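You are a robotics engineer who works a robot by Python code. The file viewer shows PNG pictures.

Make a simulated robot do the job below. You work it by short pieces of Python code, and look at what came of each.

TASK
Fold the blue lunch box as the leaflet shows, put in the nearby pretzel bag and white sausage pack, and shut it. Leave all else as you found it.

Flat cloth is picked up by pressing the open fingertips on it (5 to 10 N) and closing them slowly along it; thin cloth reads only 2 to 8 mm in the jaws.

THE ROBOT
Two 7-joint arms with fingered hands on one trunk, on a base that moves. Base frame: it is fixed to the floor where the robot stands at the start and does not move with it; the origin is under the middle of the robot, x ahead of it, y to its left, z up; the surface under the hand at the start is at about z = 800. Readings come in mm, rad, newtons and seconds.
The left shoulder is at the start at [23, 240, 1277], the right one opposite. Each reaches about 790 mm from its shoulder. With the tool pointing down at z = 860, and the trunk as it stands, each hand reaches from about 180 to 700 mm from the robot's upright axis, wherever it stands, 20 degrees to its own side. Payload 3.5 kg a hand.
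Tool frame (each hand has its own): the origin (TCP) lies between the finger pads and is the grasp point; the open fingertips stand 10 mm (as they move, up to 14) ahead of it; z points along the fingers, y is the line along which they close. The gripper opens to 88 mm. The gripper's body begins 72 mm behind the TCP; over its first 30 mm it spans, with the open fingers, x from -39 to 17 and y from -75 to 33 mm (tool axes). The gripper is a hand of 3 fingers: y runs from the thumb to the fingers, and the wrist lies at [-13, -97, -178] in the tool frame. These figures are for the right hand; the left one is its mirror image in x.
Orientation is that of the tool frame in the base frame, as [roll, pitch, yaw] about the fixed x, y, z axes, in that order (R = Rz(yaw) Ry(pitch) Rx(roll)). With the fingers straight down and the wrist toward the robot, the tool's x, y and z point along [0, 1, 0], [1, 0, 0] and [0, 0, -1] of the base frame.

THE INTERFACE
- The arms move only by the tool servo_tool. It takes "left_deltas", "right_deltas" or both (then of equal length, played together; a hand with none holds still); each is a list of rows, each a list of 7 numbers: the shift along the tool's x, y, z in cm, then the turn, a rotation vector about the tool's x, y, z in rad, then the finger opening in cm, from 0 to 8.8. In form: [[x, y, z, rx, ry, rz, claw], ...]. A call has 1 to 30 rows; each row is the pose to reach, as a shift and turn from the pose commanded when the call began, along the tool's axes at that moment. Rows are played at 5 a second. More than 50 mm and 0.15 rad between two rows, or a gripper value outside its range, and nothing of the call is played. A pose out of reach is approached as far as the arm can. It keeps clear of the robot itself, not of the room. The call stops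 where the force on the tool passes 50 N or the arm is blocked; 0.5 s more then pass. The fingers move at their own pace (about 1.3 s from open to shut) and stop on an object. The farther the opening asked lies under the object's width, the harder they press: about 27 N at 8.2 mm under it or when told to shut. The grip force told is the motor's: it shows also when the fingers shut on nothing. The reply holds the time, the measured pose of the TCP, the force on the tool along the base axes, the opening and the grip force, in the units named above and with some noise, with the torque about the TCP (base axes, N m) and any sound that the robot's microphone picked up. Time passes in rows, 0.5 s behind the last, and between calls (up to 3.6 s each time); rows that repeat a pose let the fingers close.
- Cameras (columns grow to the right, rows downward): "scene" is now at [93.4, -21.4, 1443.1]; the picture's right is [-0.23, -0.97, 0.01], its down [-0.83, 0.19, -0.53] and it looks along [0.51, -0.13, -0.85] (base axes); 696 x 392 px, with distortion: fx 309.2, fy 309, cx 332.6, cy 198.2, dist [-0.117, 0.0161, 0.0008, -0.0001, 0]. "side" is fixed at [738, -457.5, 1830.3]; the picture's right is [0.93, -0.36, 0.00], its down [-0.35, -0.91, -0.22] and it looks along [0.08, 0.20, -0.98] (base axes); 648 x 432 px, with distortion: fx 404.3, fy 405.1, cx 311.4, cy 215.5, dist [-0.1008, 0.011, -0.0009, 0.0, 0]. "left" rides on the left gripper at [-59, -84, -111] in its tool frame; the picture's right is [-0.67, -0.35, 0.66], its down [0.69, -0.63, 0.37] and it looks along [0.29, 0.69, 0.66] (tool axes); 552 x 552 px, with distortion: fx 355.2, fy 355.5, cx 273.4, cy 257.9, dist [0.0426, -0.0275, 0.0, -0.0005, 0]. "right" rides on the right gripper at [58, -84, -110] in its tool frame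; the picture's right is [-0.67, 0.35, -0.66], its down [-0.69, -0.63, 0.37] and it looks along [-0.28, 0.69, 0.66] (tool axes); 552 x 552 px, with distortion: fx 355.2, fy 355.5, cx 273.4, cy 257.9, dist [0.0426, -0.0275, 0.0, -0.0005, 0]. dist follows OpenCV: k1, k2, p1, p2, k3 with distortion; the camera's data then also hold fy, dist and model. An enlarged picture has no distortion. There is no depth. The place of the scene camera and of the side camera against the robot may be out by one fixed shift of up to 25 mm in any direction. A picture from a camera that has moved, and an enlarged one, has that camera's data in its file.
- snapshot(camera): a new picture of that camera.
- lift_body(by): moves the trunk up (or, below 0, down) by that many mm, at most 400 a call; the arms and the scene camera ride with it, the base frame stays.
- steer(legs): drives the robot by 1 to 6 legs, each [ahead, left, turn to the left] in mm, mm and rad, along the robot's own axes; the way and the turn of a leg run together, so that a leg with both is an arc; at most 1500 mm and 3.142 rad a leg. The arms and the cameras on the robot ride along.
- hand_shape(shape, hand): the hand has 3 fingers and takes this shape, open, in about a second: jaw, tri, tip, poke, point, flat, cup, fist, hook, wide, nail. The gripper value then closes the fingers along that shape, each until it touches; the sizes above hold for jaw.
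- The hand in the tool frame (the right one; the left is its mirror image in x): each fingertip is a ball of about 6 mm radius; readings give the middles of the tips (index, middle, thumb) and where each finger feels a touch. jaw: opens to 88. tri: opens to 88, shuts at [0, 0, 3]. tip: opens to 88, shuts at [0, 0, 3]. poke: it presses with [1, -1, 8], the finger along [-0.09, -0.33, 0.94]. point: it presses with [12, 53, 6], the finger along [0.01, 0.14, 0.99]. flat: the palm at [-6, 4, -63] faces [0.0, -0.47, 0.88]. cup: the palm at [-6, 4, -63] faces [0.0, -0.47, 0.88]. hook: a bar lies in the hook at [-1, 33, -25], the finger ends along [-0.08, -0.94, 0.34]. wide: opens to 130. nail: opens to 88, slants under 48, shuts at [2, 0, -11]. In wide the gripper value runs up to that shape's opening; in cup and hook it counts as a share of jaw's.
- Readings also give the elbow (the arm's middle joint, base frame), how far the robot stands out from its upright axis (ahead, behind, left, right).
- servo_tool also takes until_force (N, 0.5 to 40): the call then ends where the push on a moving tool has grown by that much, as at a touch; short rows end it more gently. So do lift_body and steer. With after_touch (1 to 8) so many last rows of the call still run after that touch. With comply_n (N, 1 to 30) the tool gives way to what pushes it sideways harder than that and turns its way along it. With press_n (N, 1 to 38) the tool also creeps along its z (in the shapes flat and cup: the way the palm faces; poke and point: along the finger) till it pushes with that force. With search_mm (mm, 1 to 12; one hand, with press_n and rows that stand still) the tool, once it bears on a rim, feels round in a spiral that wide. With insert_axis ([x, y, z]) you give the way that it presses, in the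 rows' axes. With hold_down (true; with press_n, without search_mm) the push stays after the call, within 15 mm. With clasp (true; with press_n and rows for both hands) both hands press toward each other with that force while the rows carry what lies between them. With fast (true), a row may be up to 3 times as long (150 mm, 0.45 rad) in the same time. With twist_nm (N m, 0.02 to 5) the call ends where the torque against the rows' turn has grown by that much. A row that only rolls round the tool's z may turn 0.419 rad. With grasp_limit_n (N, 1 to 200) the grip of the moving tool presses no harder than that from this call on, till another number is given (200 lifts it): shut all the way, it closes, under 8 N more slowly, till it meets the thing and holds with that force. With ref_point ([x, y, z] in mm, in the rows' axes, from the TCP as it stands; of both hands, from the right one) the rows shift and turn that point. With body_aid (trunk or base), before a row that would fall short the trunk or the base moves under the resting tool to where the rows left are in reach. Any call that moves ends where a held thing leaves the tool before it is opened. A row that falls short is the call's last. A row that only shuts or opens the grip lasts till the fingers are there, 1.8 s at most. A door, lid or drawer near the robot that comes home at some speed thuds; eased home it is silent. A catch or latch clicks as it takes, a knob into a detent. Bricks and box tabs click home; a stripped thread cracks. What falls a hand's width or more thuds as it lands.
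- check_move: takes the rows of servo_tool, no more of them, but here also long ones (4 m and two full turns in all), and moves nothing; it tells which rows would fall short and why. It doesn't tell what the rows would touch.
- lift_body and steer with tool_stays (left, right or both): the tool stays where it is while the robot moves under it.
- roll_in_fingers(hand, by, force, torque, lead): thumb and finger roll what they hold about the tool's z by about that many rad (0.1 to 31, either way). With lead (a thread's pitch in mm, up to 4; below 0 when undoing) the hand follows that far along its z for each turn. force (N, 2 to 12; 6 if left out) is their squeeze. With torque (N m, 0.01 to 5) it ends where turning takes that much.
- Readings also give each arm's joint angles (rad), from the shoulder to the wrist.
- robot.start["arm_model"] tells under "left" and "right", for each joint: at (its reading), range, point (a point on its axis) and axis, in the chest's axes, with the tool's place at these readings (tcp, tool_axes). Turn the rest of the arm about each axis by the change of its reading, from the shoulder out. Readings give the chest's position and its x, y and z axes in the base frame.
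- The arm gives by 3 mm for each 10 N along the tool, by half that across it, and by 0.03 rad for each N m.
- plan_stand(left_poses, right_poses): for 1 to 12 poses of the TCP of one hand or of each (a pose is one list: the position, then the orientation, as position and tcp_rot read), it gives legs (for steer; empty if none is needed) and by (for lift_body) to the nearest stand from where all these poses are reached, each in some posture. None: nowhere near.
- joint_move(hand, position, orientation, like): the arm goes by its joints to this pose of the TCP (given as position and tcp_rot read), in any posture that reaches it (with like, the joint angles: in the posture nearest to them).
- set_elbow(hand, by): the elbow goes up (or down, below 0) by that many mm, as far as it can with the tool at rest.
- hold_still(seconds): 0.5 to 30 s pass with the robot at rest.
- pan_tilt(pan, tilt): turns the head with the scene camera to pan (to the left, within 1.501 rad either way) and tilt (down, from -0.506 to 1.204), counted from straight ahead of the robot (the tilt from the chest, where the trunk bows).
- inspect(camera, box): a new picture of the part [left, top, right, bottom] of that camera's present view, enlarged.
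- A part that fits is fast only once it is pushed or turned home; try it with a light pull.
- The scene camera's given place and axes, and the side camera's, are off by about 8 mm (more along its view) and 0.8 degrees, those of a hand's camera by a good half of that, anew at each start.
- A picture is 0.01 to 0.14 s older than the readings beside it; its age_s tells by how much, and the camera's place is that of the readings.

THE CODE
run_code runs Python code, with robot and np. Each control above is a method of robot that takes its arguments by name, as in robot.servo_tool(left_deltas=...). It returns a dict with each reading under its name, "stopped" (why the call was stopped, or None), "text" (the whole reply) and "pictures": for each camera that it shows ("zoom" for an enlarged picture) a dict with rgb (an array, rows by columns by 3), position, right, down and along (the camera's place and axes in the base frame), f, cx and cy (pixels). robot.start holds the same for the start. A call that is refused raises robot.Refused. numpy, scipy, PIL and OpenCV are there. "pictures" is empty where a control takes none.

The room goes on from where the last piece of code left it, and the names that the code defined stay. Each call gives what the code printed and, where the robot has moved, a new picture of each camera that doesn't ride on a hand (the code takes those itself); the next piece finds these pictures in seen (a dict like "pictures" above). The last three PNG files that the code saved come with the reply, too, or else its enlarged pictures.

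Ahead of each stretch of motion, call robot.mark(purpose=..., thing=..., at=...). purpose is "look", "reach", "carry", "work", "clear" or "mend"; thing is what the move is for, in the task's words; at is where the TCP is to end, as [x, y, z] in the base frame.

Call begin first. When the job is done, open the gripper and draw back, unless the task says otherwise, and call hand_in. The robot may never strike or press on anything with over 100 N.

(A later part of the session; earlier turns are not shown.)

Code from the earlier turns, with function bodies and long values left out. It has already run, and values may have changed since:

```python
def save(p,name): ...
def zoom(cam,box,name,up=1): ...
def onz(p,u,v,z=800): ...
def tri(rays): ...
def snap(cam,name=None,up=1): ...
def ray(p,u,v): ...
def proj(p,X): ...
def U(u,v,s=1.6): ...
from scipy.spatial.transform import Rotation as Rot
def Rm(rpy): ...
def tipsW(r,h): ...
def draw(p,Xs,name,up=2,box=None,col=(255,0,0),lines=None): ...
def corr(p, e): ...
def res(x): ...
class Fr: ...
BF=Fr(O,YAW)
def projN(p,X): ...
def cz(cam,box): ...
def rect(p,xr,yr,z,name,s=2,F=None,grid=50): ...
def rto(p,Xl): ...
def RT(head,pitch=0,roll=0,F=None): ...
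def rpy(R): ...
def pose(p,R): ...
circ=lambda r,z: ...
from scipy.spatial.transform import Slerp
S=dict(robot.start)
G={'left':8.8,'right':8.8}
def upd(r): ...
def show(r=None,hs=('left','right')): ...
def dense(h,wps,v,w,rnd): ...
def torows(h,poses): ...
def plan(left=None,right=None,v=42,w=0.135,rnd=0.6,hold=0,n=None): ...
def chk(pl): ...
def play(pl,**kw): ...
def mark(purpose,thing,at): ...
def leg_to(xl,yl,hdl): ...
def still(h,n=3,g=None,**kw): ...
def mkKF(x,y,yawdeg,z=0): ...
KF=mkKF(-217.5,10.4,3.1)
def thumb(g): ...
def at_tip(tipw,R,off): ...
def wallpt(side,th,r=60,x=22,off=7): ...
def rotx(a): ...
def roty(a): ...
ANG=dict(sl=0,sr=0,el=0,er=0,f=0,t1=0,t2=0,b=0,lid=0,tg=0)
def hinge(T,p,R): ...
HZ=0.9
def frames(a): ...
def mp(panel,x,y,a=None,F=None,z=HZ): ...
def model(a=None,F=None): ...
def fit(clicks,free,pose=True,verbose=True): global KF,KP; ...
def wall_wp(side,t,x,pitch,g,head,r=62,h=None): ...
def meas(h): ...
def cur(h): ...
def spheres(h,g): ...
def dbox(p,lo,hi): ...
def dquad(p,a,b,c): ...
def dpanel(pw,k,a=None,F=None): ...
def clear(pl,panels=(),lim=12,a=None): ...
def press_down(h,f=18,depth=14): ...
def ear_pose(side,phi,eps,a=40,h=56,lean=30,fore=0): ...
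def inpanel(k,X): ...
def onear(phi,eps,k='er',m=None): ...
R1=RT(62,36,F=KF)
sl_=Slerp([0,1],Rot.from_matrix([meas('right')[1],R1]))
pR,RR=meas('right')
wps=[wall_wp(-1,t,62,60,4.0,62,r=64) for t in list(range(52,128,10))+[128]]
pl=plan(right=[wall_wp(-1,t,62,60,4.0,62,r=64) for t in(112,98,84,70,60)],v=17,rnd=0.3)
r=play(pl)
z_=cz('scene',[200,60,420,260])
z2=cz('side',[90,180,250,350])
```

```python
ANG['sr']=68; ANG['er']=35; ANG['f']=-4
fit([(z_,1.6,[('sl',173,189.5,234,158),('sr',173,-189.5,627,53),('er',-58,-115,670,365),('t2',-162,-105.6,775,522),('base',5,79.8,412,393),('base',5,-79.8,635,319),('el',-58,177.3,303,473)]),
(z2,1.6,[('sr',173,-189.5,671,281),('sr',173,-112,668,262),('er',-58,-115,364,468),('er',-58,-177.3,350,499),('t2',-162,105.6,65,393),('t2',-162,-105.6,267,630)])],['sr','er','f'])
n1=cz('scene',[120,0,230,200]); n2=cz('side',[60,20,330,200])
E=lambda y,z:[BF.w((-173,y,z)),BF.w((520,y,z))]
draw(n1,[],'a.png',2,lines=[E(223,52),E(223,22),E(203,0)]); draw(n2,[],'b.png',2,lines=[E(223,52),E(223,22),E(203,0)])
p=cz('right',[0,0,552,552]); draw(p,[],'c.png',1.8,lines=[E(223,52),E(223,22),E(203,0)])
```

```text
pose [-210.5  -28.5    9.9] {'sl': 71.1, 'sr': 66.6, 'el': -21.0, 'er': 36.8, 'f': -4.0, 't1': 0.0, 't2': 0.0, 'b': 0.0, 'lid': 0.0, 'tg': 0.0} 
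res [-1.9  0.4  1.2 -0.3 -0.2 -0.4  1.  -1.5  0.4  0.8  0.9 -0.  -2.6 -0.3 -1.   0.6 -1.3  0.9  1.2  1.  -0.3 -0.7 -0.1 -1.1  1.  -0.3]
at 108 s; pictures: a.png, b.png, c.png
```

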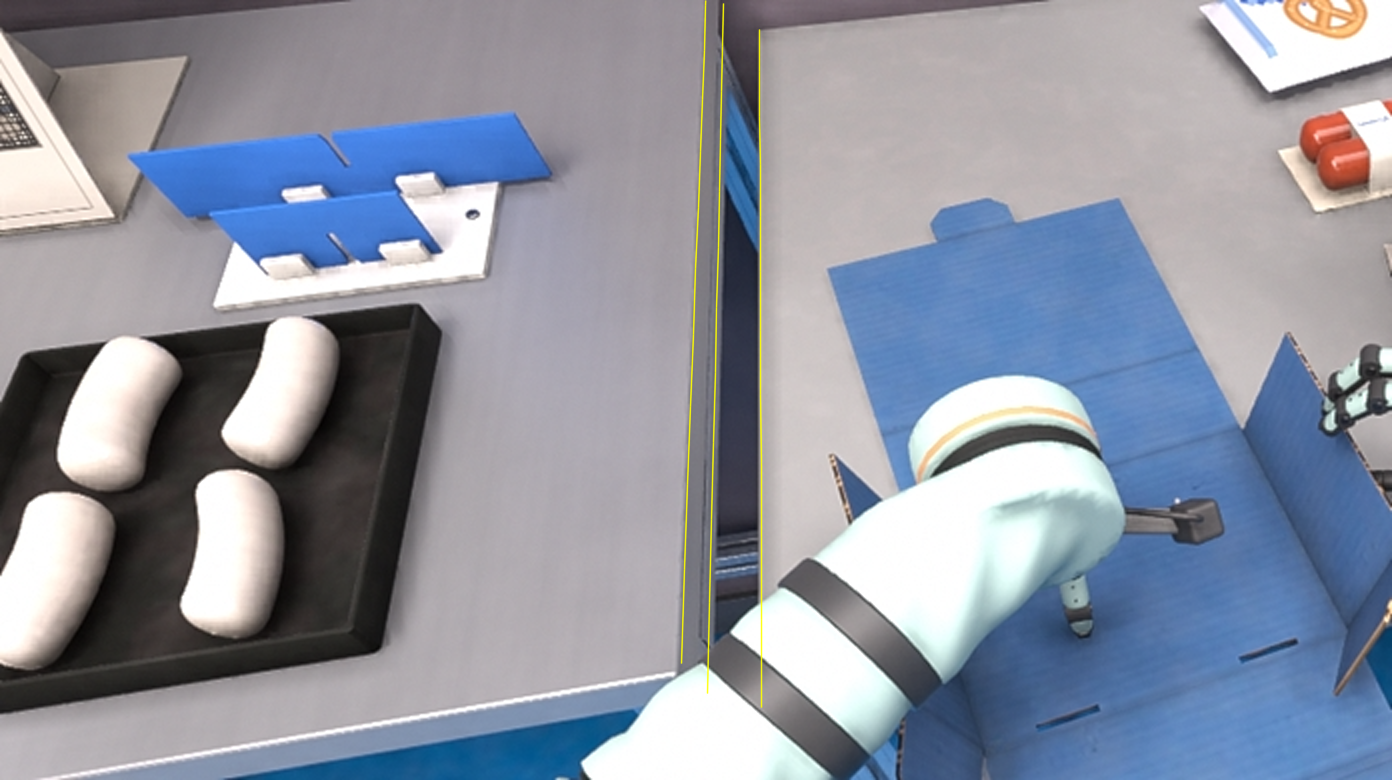

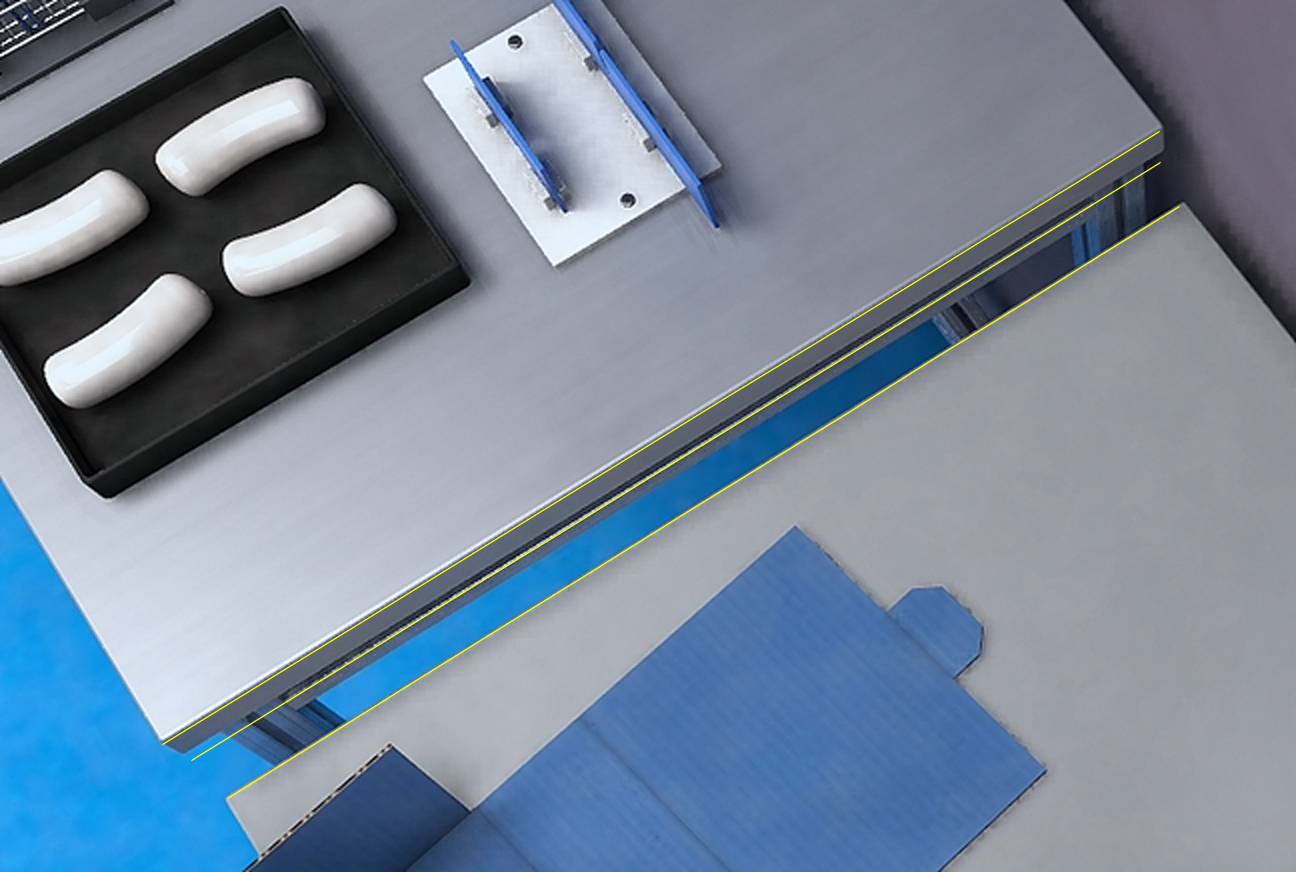

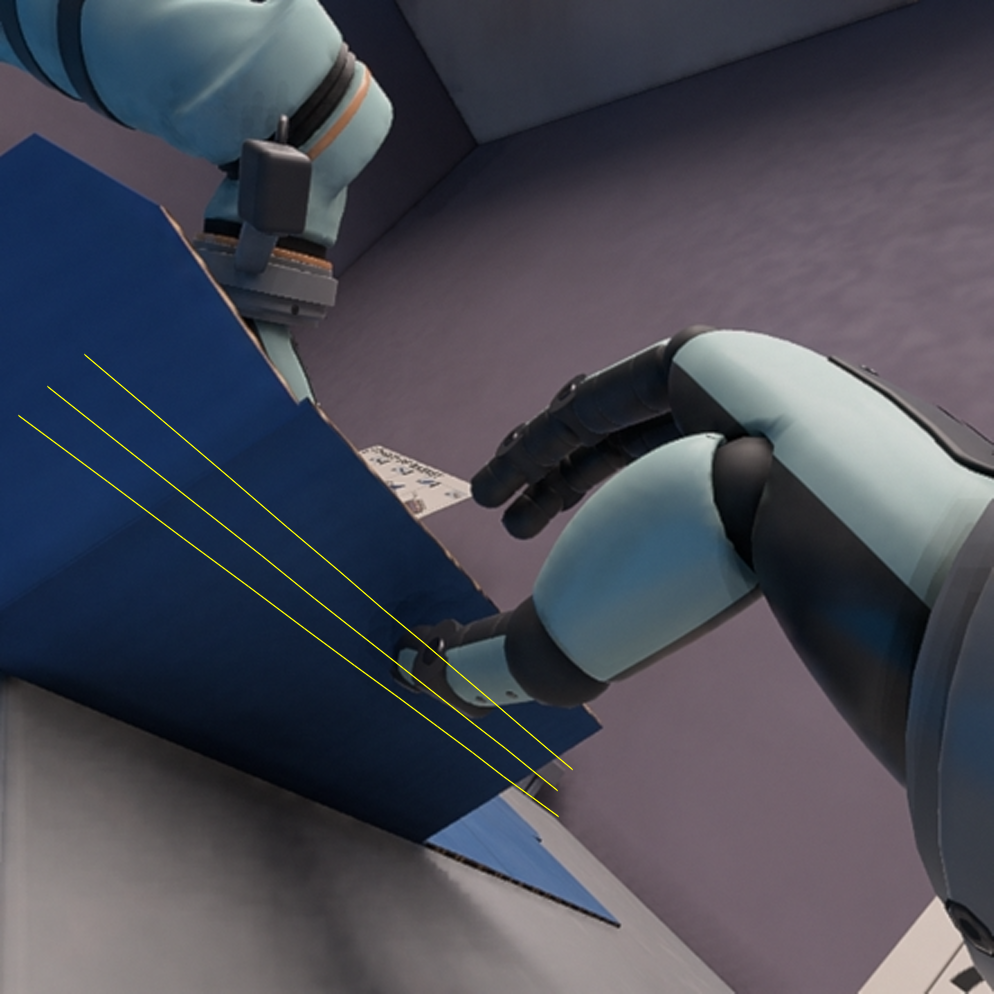

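```python
def ear_wp(side,eps,head,pitch=60,g=4.0,a=43,h=46):
    k='er' if side<0 else 'el'; A_=dict(ANG); A_[k]=eps; Rr,t=frames(A_)[k]
    R=RT(head,pitch,F=KF); return (at_tip(KF.w(Rr@np.array([0.5-a,side*(112+h),HZ-7.5])+t),R,thumb(g)),R,g)
wps=[wall_wp(-1,52,10,60,4.0,58,r=62),ear_wp(-1,5,52)]+[ear_wp(-1,e,np.interp(e,[20,110],[50,18])) for e in (22,40,55,70,85,100,112,124)]
wps=[w if i<2 else (*w,14) for i,w in enumerate(wps)]
pl=plan(right=wps,v=28,rnd=0.3,hold=1); clear(pl,('sr','f')); print(chk(pl))
mark('work','right ear',wps[-1][0])
r=play(pl); show(r)
z_=cz('scene',[200,100,420,280]); draw(z_,tipsW(S,'right'),'b.png',1.6,lines=model(dict(ANG,er=124)))
z2=cz('side',[90,200,230,350]); draw(z2,tipsW(S,'right'),'c.png',1.6,lines=model(dict(ANG,er=124)))
```

```text
right 13 rows; near: {'thumb-sr': (8.6, 0), 'mid-sr': (12.0, 2)}
every row is in reach
right fingertips at the last pose, as now bent (base frame): [[400.0, -224.0, 904.0], [409.0, -234.0, 904.0], [382.0, -246.0, 858.0]]
 | left_still pressing with: 26
 | left_touch: [-, [8.7, 52.6, 9.7], [-3.6, -52.7, 5.9]]
 | right_touch: [-, -, [-4.6, -28.9, 10.1]]
 | right joints allow a turn about the tool's z of: [2.094, -2.793]
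left tcp [-108.9   23.3    2.8] y [0.99 0.14 0.04] z [ 0.04 -0.   -1.  ] F [ 1.   2.2 26.4] w 77.3 g 0.1 elbow [-405.  235.  177.]
   tips [[-59.9, 25.5, 9.4], [-60.3, 40.4, 9.7], [-156.5, 17.5, 8.6]] q [0.89, 0.2, -0.77, 1.28, 0.56, -1.58, 1.55]
right tcp [-166.6 -113.5   81.2] y [0.45 0.23 0.87] z [ 0.76  0.41 -0.5 ] F [-1.7  0.1  0.6] w 40.4 g 0.1 elbow [-545. -415.  145.]
   tips [[-155.4, -101.7, 101.9], [-148.9, -114.6, 101.7], [-175.3, -118.0, 56.9]] q [0.36, 0.69, -0.78, 1.77, 1.49, 0.48, -1.07]
t 113.7 robot [-685.4   -2.8] -0.2 chest [-685.   -6.  379.]
at 114 s; pictures: scene, side, b.png, c.png
```

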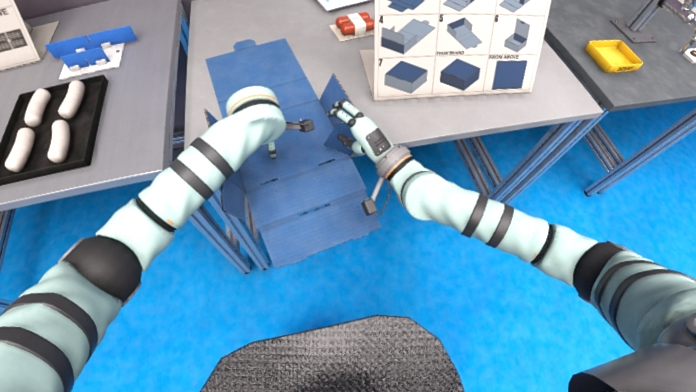

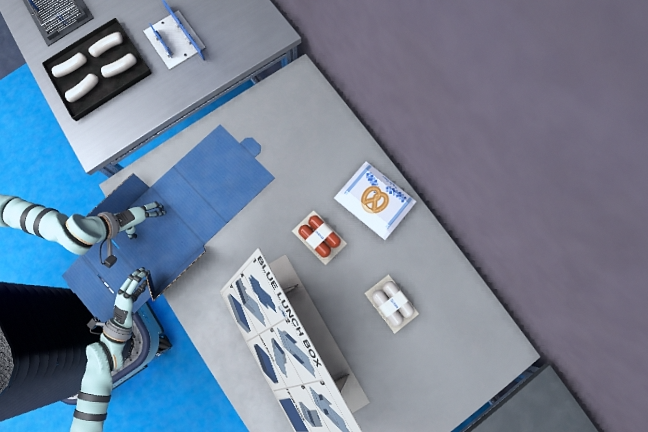

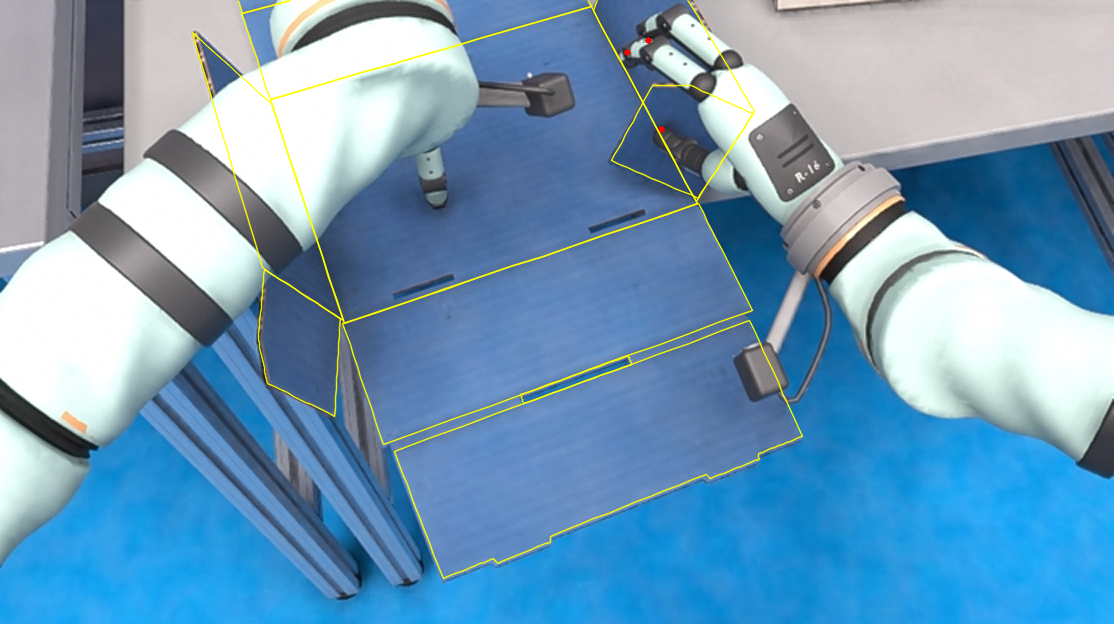

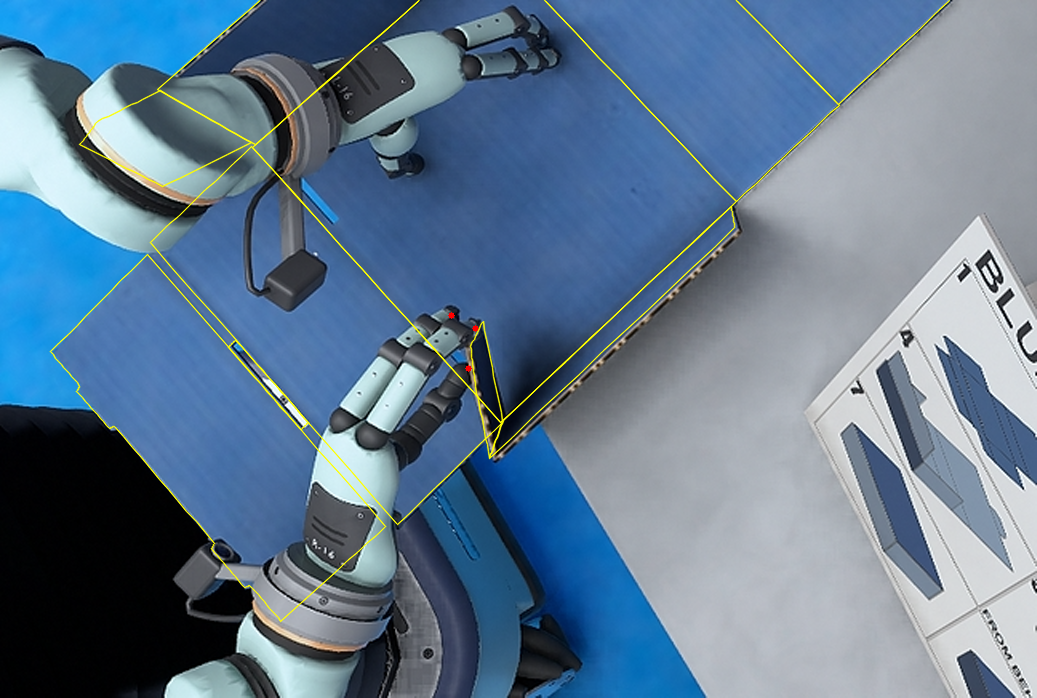

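```python
ANG['er']=67
pL,RL=cur('left'); RhR=RT(35,2.5,F=KF)
wl=[(pL+[0,0,60],RL,7.5),(KF.w((70,95,135)),RT(-25,22,F=KF),5.0),(KF.w((0,180,125)),RT(-50,50,F=KF),4.0),(ear_wp(1,-48,-62)[0]+[0,0,12],RT(-62,60,F=KF),4.0),(*ear_wp(1,-34,-62),25)]
wr=[(*ear_wp(-1,100,18),22),(*ear_wp(-1,72,20),22),(KF.w((-25,-85,125)),RT(22,45,F=KF),5.5),(KF.w((60,-45,135)),RT(30,15,F=KF),8.0),(KF.w((104,-22,90)),RhR,8.8),(KF.w((104,-20,15)),RhR,8.8,30)]
pl=plan(left=wl,right=wr,rnd=0.4); clear(pl,('sl','el','sr','er','f')); print(chk(pl)); print(BF.l(KF.w((104-41,-20-29,0))))
```

```text
left 14 rows; near: {'mid-sl': (4.8, 13), 'mid-el': (1.3, 13), 'idx-el': (9.0, 13), 'thumb-el': (9.1, 13)}
right 14 rows; near: {'thumb2-er': (-9.5, 0), 'thenar-er': (11.8, 0), 'thumb-er': (-2.3, 1), 'idx-table': (8.2, 13), 'mid-table': (7.2, 13), 'thumb-table': (3.8, 13)}
every row is in reach
left fingertips at the last pose, as now bent (base frame): [[264.0, -64.0, 893.0], [273.0, -54.0, 894.0], [227.0, -28.0, 811.0]]
right fingertips at the last pose, as now bent (base frame): [[441.0, -118.0, 814.0], [453.0, -125.0, 814.0], [418.0, -166.0, 813.0]]
[-140.022  -65.895    0.   ]
at 117 s; pictures: scene, side
```

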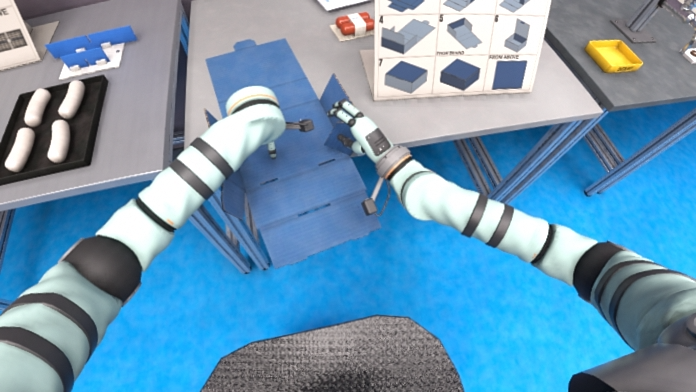

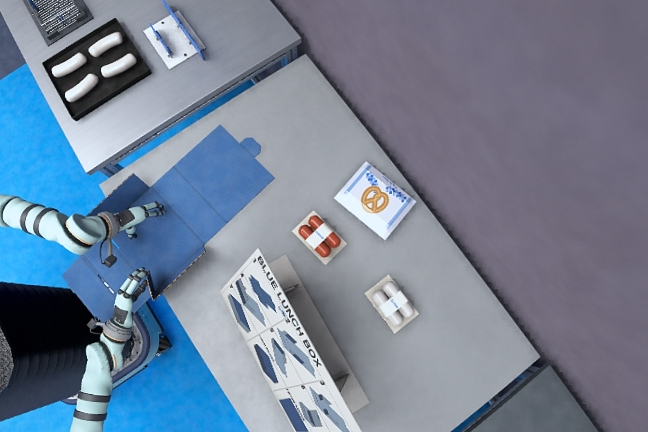

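```python
def delay(pl,h,k):
    p,R=cur(h); o=[x for x in pl if x!=h]
    pl[h]=[(p,R,G[h])]*k+pl[h]
    for x in o: pl[x]=pl[x]+[pl[x][-1]]*k
    return pl
def merge(*pls):
    out={}
    for q in pls: out.update(q)
    n=max(len(v) for v in out.values())
    return {h:v+[v[-1]]*(n-len(v)) for h,v in out.items()}
lw=lambda e,hd:ear_wp(1,e,hd,g=5.0,h=52)
wl=[(pL+[0,0,60],RL,7.5),(KF.w((70,95,135)),RT(-25,22,F=KF),5.0),(KF.w((0,180,130)),RT(-50,50,F=KF),5.0),(lw(-52,-62)[0]+[0,0,12],RT(-62,60,F=KF),5.0),(*lw(-36,-62),25)]
wr=[(*ear_wp(-1,100,18),22),(*ear_wp(-1,75,20),22),(*ear_wp(-1,48,22),22),(KF.w((-35,-95,130)),RT(22,45,F=KF),5.5),(KF.w((60,-45,135)),RT(30,15,F=KF),8.0),(KF.w((100,-22,90)),RhR,8.8),(KF.w((100,-20,16)),RhR,8.8,30)]
pl=merge(delay(plan(left=wl,rnd=0.4),'left',3),plan(right=wr,rnd=0.4)); clear(pl,('sl','el','sr','er','f'))
mark('reach','left ear',wl[-1][0])
r=play(pl); r=press_down('right',20); show(r); print(S['right_wrist_torque'])
z_=cz('scene',[150,90,420,280]); draw(z_,tipsW(S,'left'),'b.png',1.6,lines=model())
z2=cz('side',[50,150,230,350]); draw(z2,tipsW(S,'left'),'c.png',1.6,lines=model())
```

```text
left 17 rows; near: {'idx-table': (-4.4, 0), 'mid-table': (-5.5, 2), 'thumb-table': (-8.0, 0), 'thumb-el': (10.5, 16)}
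right 17 rows; near: {'thumb2-er': (-8.9, 0), 'thumb-er': (-4.8, 1), 'idx-er': (11.1, 2), 'idx-table': (9.2, 16), 'mid-table': (8.2, 16), 'thumb-table': (4.8, 13)}
 | left_mean force: [0.08, 0.01, -0.16]
 | right_mean force: [-0.05, -1.12, 16.94]
 | right_still pressing with: 20
 | right_touch: [-, [-7.6, 53.5, 8.7], [2.6, -55.6, 6.6]]
 | right joints allow a turn about the tool's z of: [0.175, -0.873]
left tcp [-259.7  110.1   61.2] y [ 0.29 -0.4   0.87] z [ 0.54 -0.67 -0.5 ] F [-0.7  0.5  0.2] w 50.6 g 0.0 elbow [-617.  414.  132.]
   tips [[-253.0, 93.0, 85.6], [-242.1, 100.9, 86.4], [-266.8, 120.6, 32.4]] q [0.08, 0.68, -0.5, 1.8, -0.48, 0.5, 0.78]
right tcp [-107.1  -31.7    2.2] y [0.71 0.7  0.03] z [ 0.03  0.02 -1.  ] F [-2.1 -3.1 22. ] w 79.8 g 0.1 elbow [-324. -231.  400.]
   tips [[-76.8, 5.0, 7.2], [-64.6, -2.4, 7.7], [-143.8, -68.2, 6.4]] q [1.76, 0.38, -2.35, 1.22, 2.79, 0.02, -0.54]
t 124.1 robot [-685.4   -2.8] -0.2 chest [-685.   -4.  378.]
[-0.39, 0.23, 0.08]
at 125 s; pictures: scene, side, b.png, c.png
```

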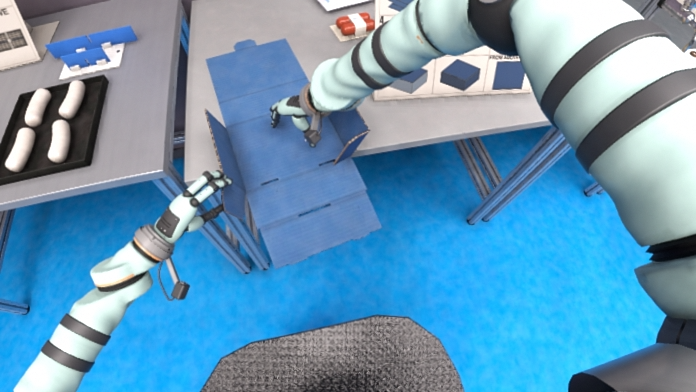

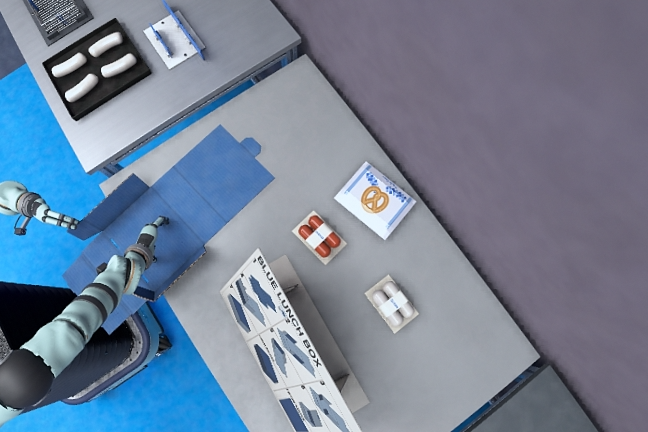

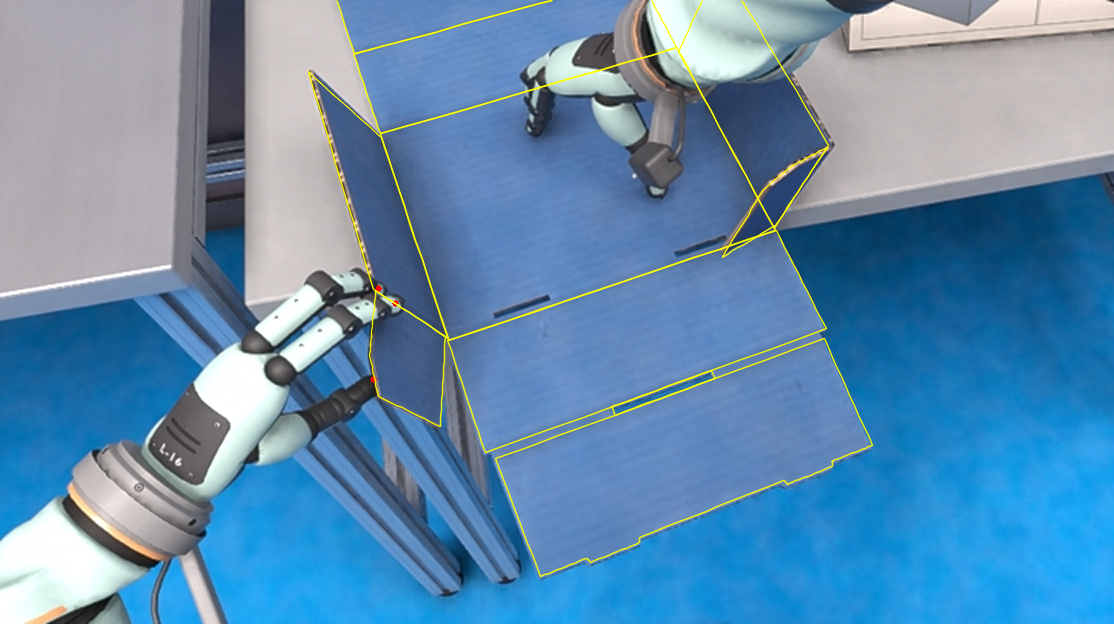

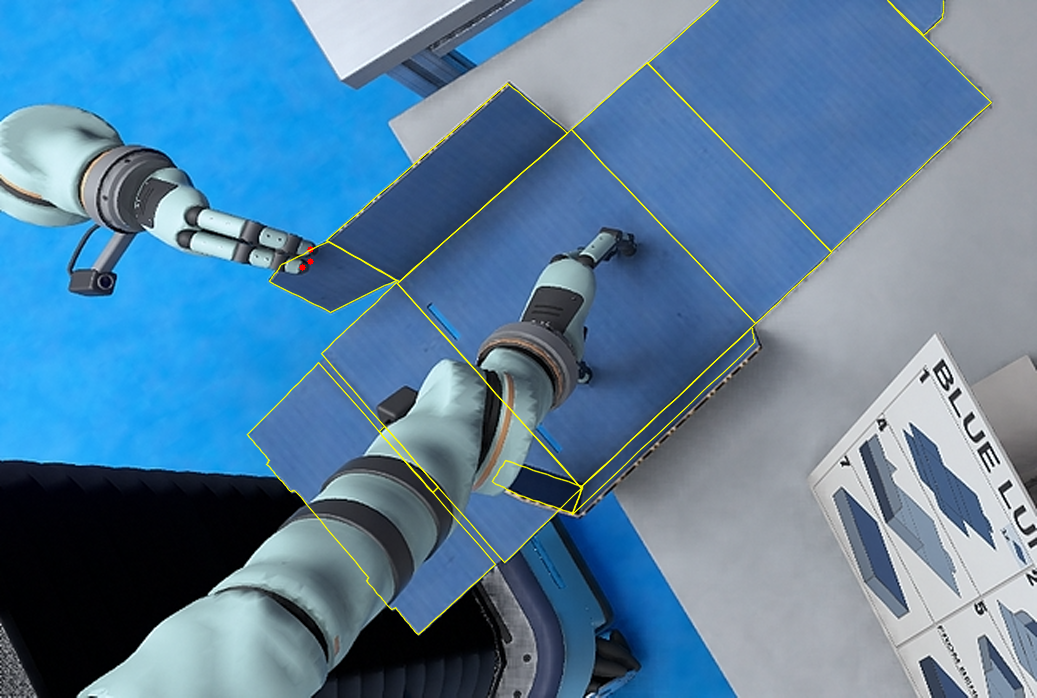

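```python
es=(-20,-5,10,25,40,55,70,85,100,114,127)
wps=[ear_wp(1,e,np.interp(e,[-20,110],[-62,-22]),g=np.interp(e,[-20,50],[5,4]),h=np.interp(e,[-20,50],[52,46])) for e in es]
pl=plan(left=wps,v=15,rnd=0.3,hold=1); clear(pl,('sl','f')); print(chk(pl))
mark('work','left ear',wps[-1][0])
r=play(pl); show(r)
z_=cz('scene',[150,90,420,280]); draw(z_,tipsW(S,'left'),'a.png',1.6,lines=model(dict(ANG,el=127)))
pl=plan(left=[ear_wp(1,e,-22) for e in (105,80,52)],v=22,rnd=0.3)
r=play(pl); show(r,('left',)); ANG['el']=67
z_=cz('scene',[150,90,420,280]); draw(z_,tipsW(S,'left'),'b.png',1.6,lines=model())
z2=cz('side',[50,150,230,350]); draw(z2,tipsW(S,'left'),'c.png',1.6,lines=model())
```

```text
left 11 rows; near: {}
every row is in reach
left fingertips at the last pose, as now bent (base frame): [[341.0, -79.0, 907.0], [341.0, -65.0, 907.0], [310.0, -75.0, 852.0]]
 | left_touch: [-, -, [-5.0, -29.5, 10.5]]
 | right_still pressing with: 20
 | right_touch: [-, [-7.8, 51.3, 9.8], [2.4, -53.1, 6.1]]
 | left joints allow a turn about the tool's z of: [3.316, -0.524]
left tcp [-197.5   60.1   83.6] y [ 0.49 -0.1   0.86] z [ 0.84 -0.19 -0.5 ] F [-7.8 -0.9  1.5] w 40.1 g 0.0 elbow [-627.  283.   78.]
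   tips [[-184.8, 52.4, 105.0], [-182.6, 65.8, 105.1], [-211.0, 60.7, 59.2]] q [0.08, 0.22, -0.58, 1.86, -1.25, -0.49, 1.61]
right tcp [-107.1  -31.6    4.3] y [0.71 0.7  0.03] z [ 0.03  0.02 -1.  ] F [ 4.6 -1.7 18.6] w 77.2 g 0.3 elbow [-320. -232.  398.]
   tips [[-75.6, 5.4, 8.3], [-65.1, -5.0, 7.9], [-139.6, -66.5, 7.4]] q [1.76, 0.37, -2.36, 1.21, 2.79, 0.02, -0.53]
t 130.1 robot [-685.4   -2.8] -0.2 chest [-687.   -5.  380.]
 | left_touch: [-, -, [-3.0, -29.9, 10.8]]
 | right_still pressing with: 20
 | right_touch: [-, [-7.1, 51.7, 9.5], [2.9, -51.7, 5.5]]
 | left joints allow a turn about the tool's z of: [3.142, -0.524]
left tcp [-246.7   61.3   75.3] y [ 0.49 -0.11  0.87] z [ 0.85 -0.17 -0.5 ] F [0.3 0.  0.3] w 39.3 g 0.0 elbow [-672.  290.   79.]
   tips [[-232.0, 53.6, 96.1], [-229.9, 67.0, 96.3], [-257.4, 63.9, 50.3]] q [-0.06, 0.24, -0.63, 1.95, -1.42, -0.52, 1.73]
t 132.1 robot [-685.4   -2.8] -0.2 chest [-684.   -5.  380.]
at 133 s; pictures: scene, side, a.png, b.png, c.png
```

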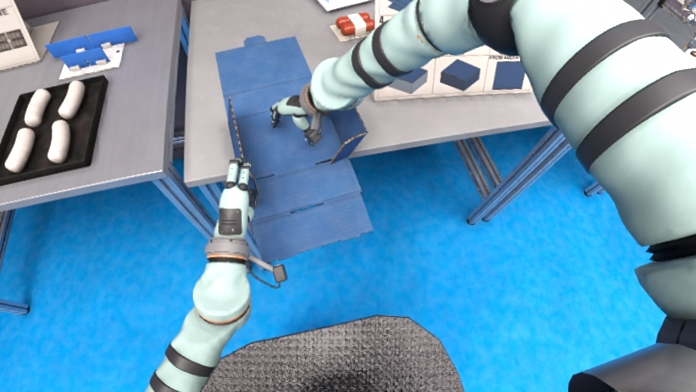

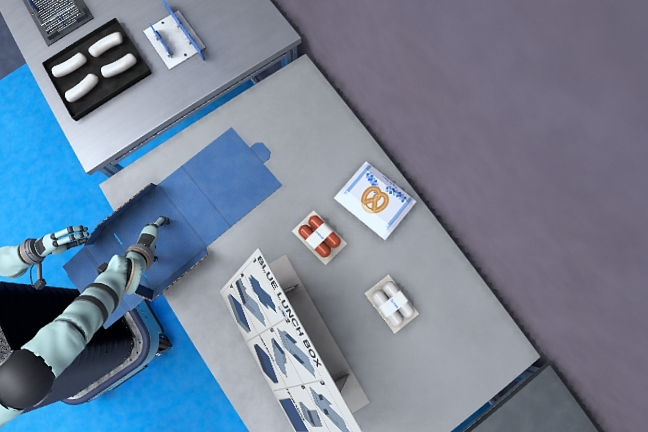

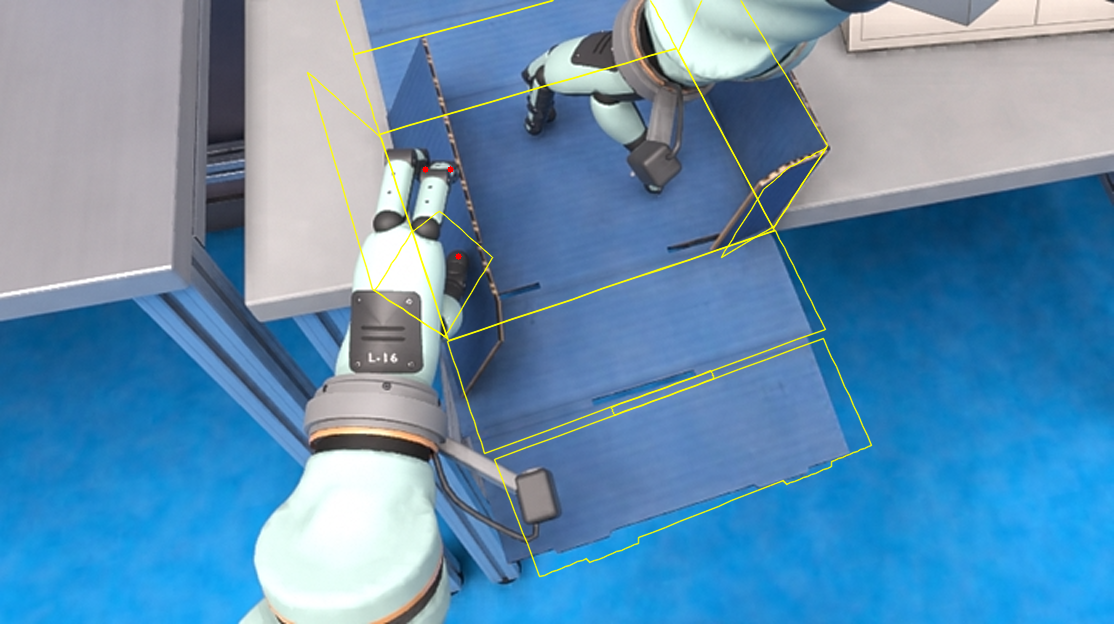

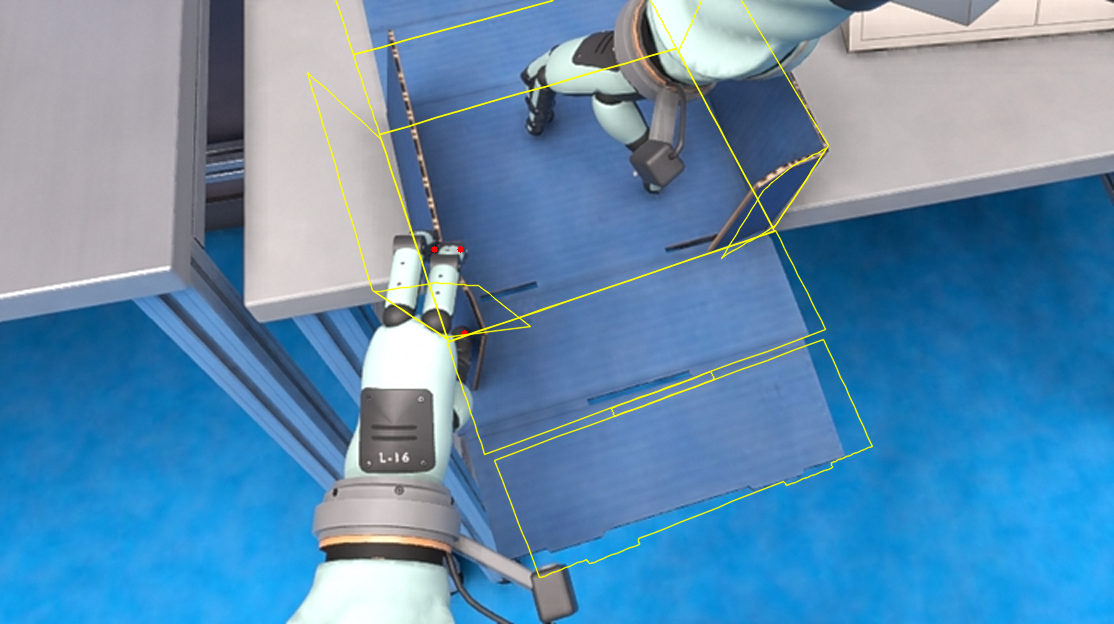

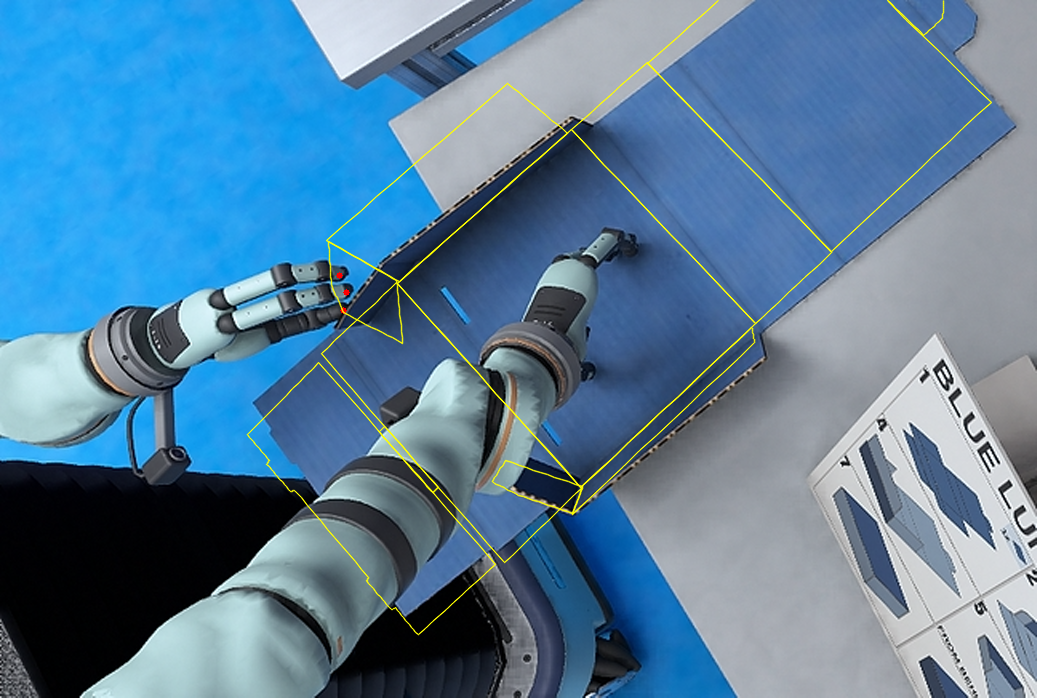

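```python
ANG['sl']=100; ANG['el']=10
fit([(z_,1.6,[('base',5,-44,667,249),('base',5,43.6,537,285),('t2',-162,-105.6,843,455),('sl',173,189.5,391,30),('er',-58,-115,711,247),('el',-58,115,477,388)]),
(z2,1.6,[('lid',434,-111.5,1015,127),('t2',-162,105.6,253,403),('sr',173,-189.5,766,360),('sr',173,-112,762,335),('base',5,79.8,443,289),('sl',173,189.5,573,118),('sl',173,112,593,125),('sl',0.5,189.5,378,266)])],['sl','el','f','er','sr'])
draw(z2,tipsW(S,'left'),'c.png',1.6,lines=model()); print(KF.l(tipsW(S,'left')),KF.l(tipsW(S,'right')))
p=cz('left',[0,0,552,552]); draw(p,tipsW(S,'left'),'a.png',1.6,lines=model())
```

```text
pose [-201.8  -22.7    5.4] {'sl': 106.7, 'sr': 61.6, 'el': 15.7, 'er': 69.4, 'f': -4.2, 't1': 0.0, 't2': 0.0, 'b': 0.0, 'lid': 0.0, 'tg': 0.0} 
res [ 0.3  0.4  0.3 -1.   1.1 -0.6 -0.3 -0.7 -0.3  0.2 -0.1 -0.2  0.5 -0.   0.5 -0.5  0.1  0.2 -2.2 -0.1 -1.  -0.5 -0.8  0.9 -1.1  0.9  1.8 -0.9]
[[-22.852  78.775  96.098]
 [-19.512  91.977  96.341]
 [-47.158  91.446  50.258]] [[127.982  16.604   7.768]
 [138.685   7.429   8.482]
 [ 58.292 -47.802   8.126]]
at 135 s; pictures: c.png, a.png
```

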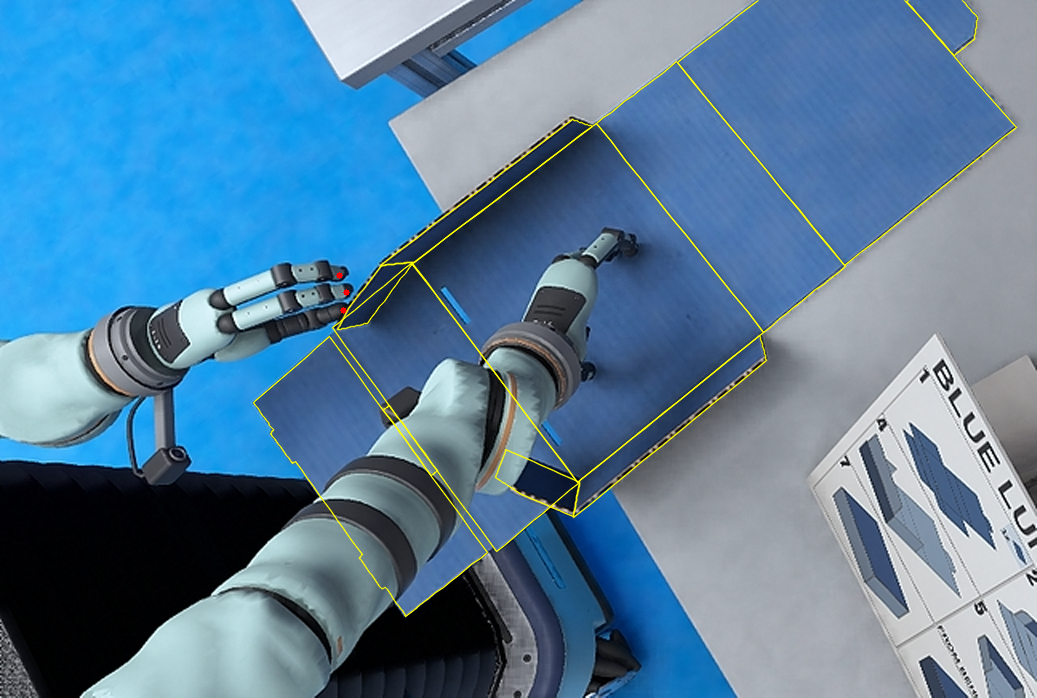

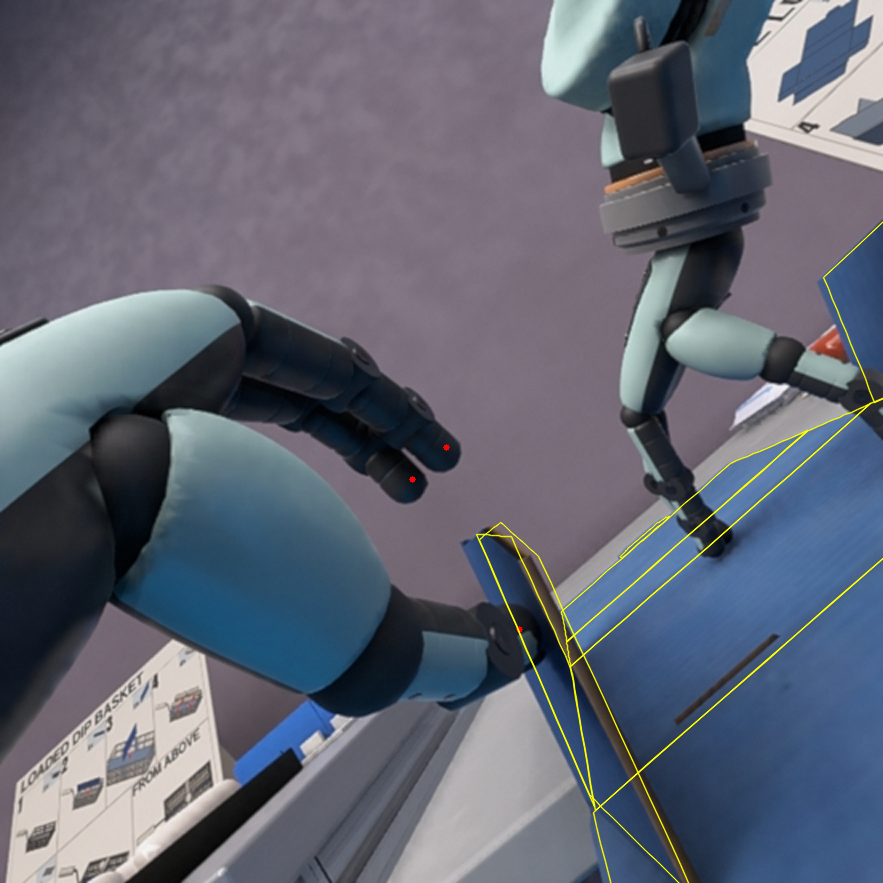

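```python
ANG['sl']=74; ANG['el']=0
lw=lambda e,hd,a=47,h=20:ear_wp(1,e,hd,pitch=57,g=8.8,a=a,h=h)
w0=[(at_tip(KF.w((-50,128,48)),RT(-35,59,F=KF),thumb(6)),RT(-35,59,F=KF),6.0),(at_tip(KF.w((-48,150,25)),RT(-55,57,F=KF),thumb(8.8)),RT(-55,57,F=KF),8.8),(*lw(-12,-60),20)]
pl0=plan(left=w0,v=25,rnd=0.3); clear(pl0,('sl','el','f','t2')); print(chk(pl0))
mark('mend','left ear',w0[-1][0])
r=play(pl0); show(r,('left',))
z_=cz('scene',[150,90,420,280]); draw(z_,tipsW(S,'left'),'b.png',1.6,lines=model())
z2=cz('side',[50,150,230,350]); draw(z2,tipsW(S,'left'),'c.png',1.6,lines=model())
```

```text
left 7 rows; near: {'thumb-el': (-4.4, 2), 'thumb2-el': (3.2, 1)}
left hand would fall short: row 7 (row 7: joint 7 at its end (1 is at the shoulder); short by 11.0 mm and 0.07 rad; another posture of the arm reaches the last pose; with body_aid the robot looks for a place from which the rows are in reach)
left fingertips at the last pose, as now bent (base frame): [[281.0, -76.0, 878.0], [290.0, -65.0, 878.0], [262.0, -53.0, 834.0]]
 | left hand out of reach, approached as far as the arm can: row 7 (row 7: joint 7 at its end (1 is at the shoulder); short by 10.0 mm and 0.052 rad)
 | right_still pressing with: 20
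 | right_touch: [-, [-7.1, 50.4, 9.8], [2.8, -53.1, 5.9]]
 | left joints allow a turn about the tool's z of: [0.0, -2.793]
left tcp [-244.    94.9   62.9] y [ 0.34 -0.42  0.84] z [ 0.52 -0.66 -0.54] F [-0.7  0.4 -0.1] w 84.6 g 0.1 elbow [-467.  458.  254.]
   tips [[-230.5, 69.6, 102.7], [-218.8, 78.3, 101.9], [-260.8, 115.8, 20.3]] q [0.78, 1.04, -1.49, 1.83, -1.6, -0.84, 3.02]
t 139.3 robot [-685.4   -2.8] -0.2 chest [-684.   -4.  380.]
at 140 s; pictures: scene, side, b.png, c.png
```

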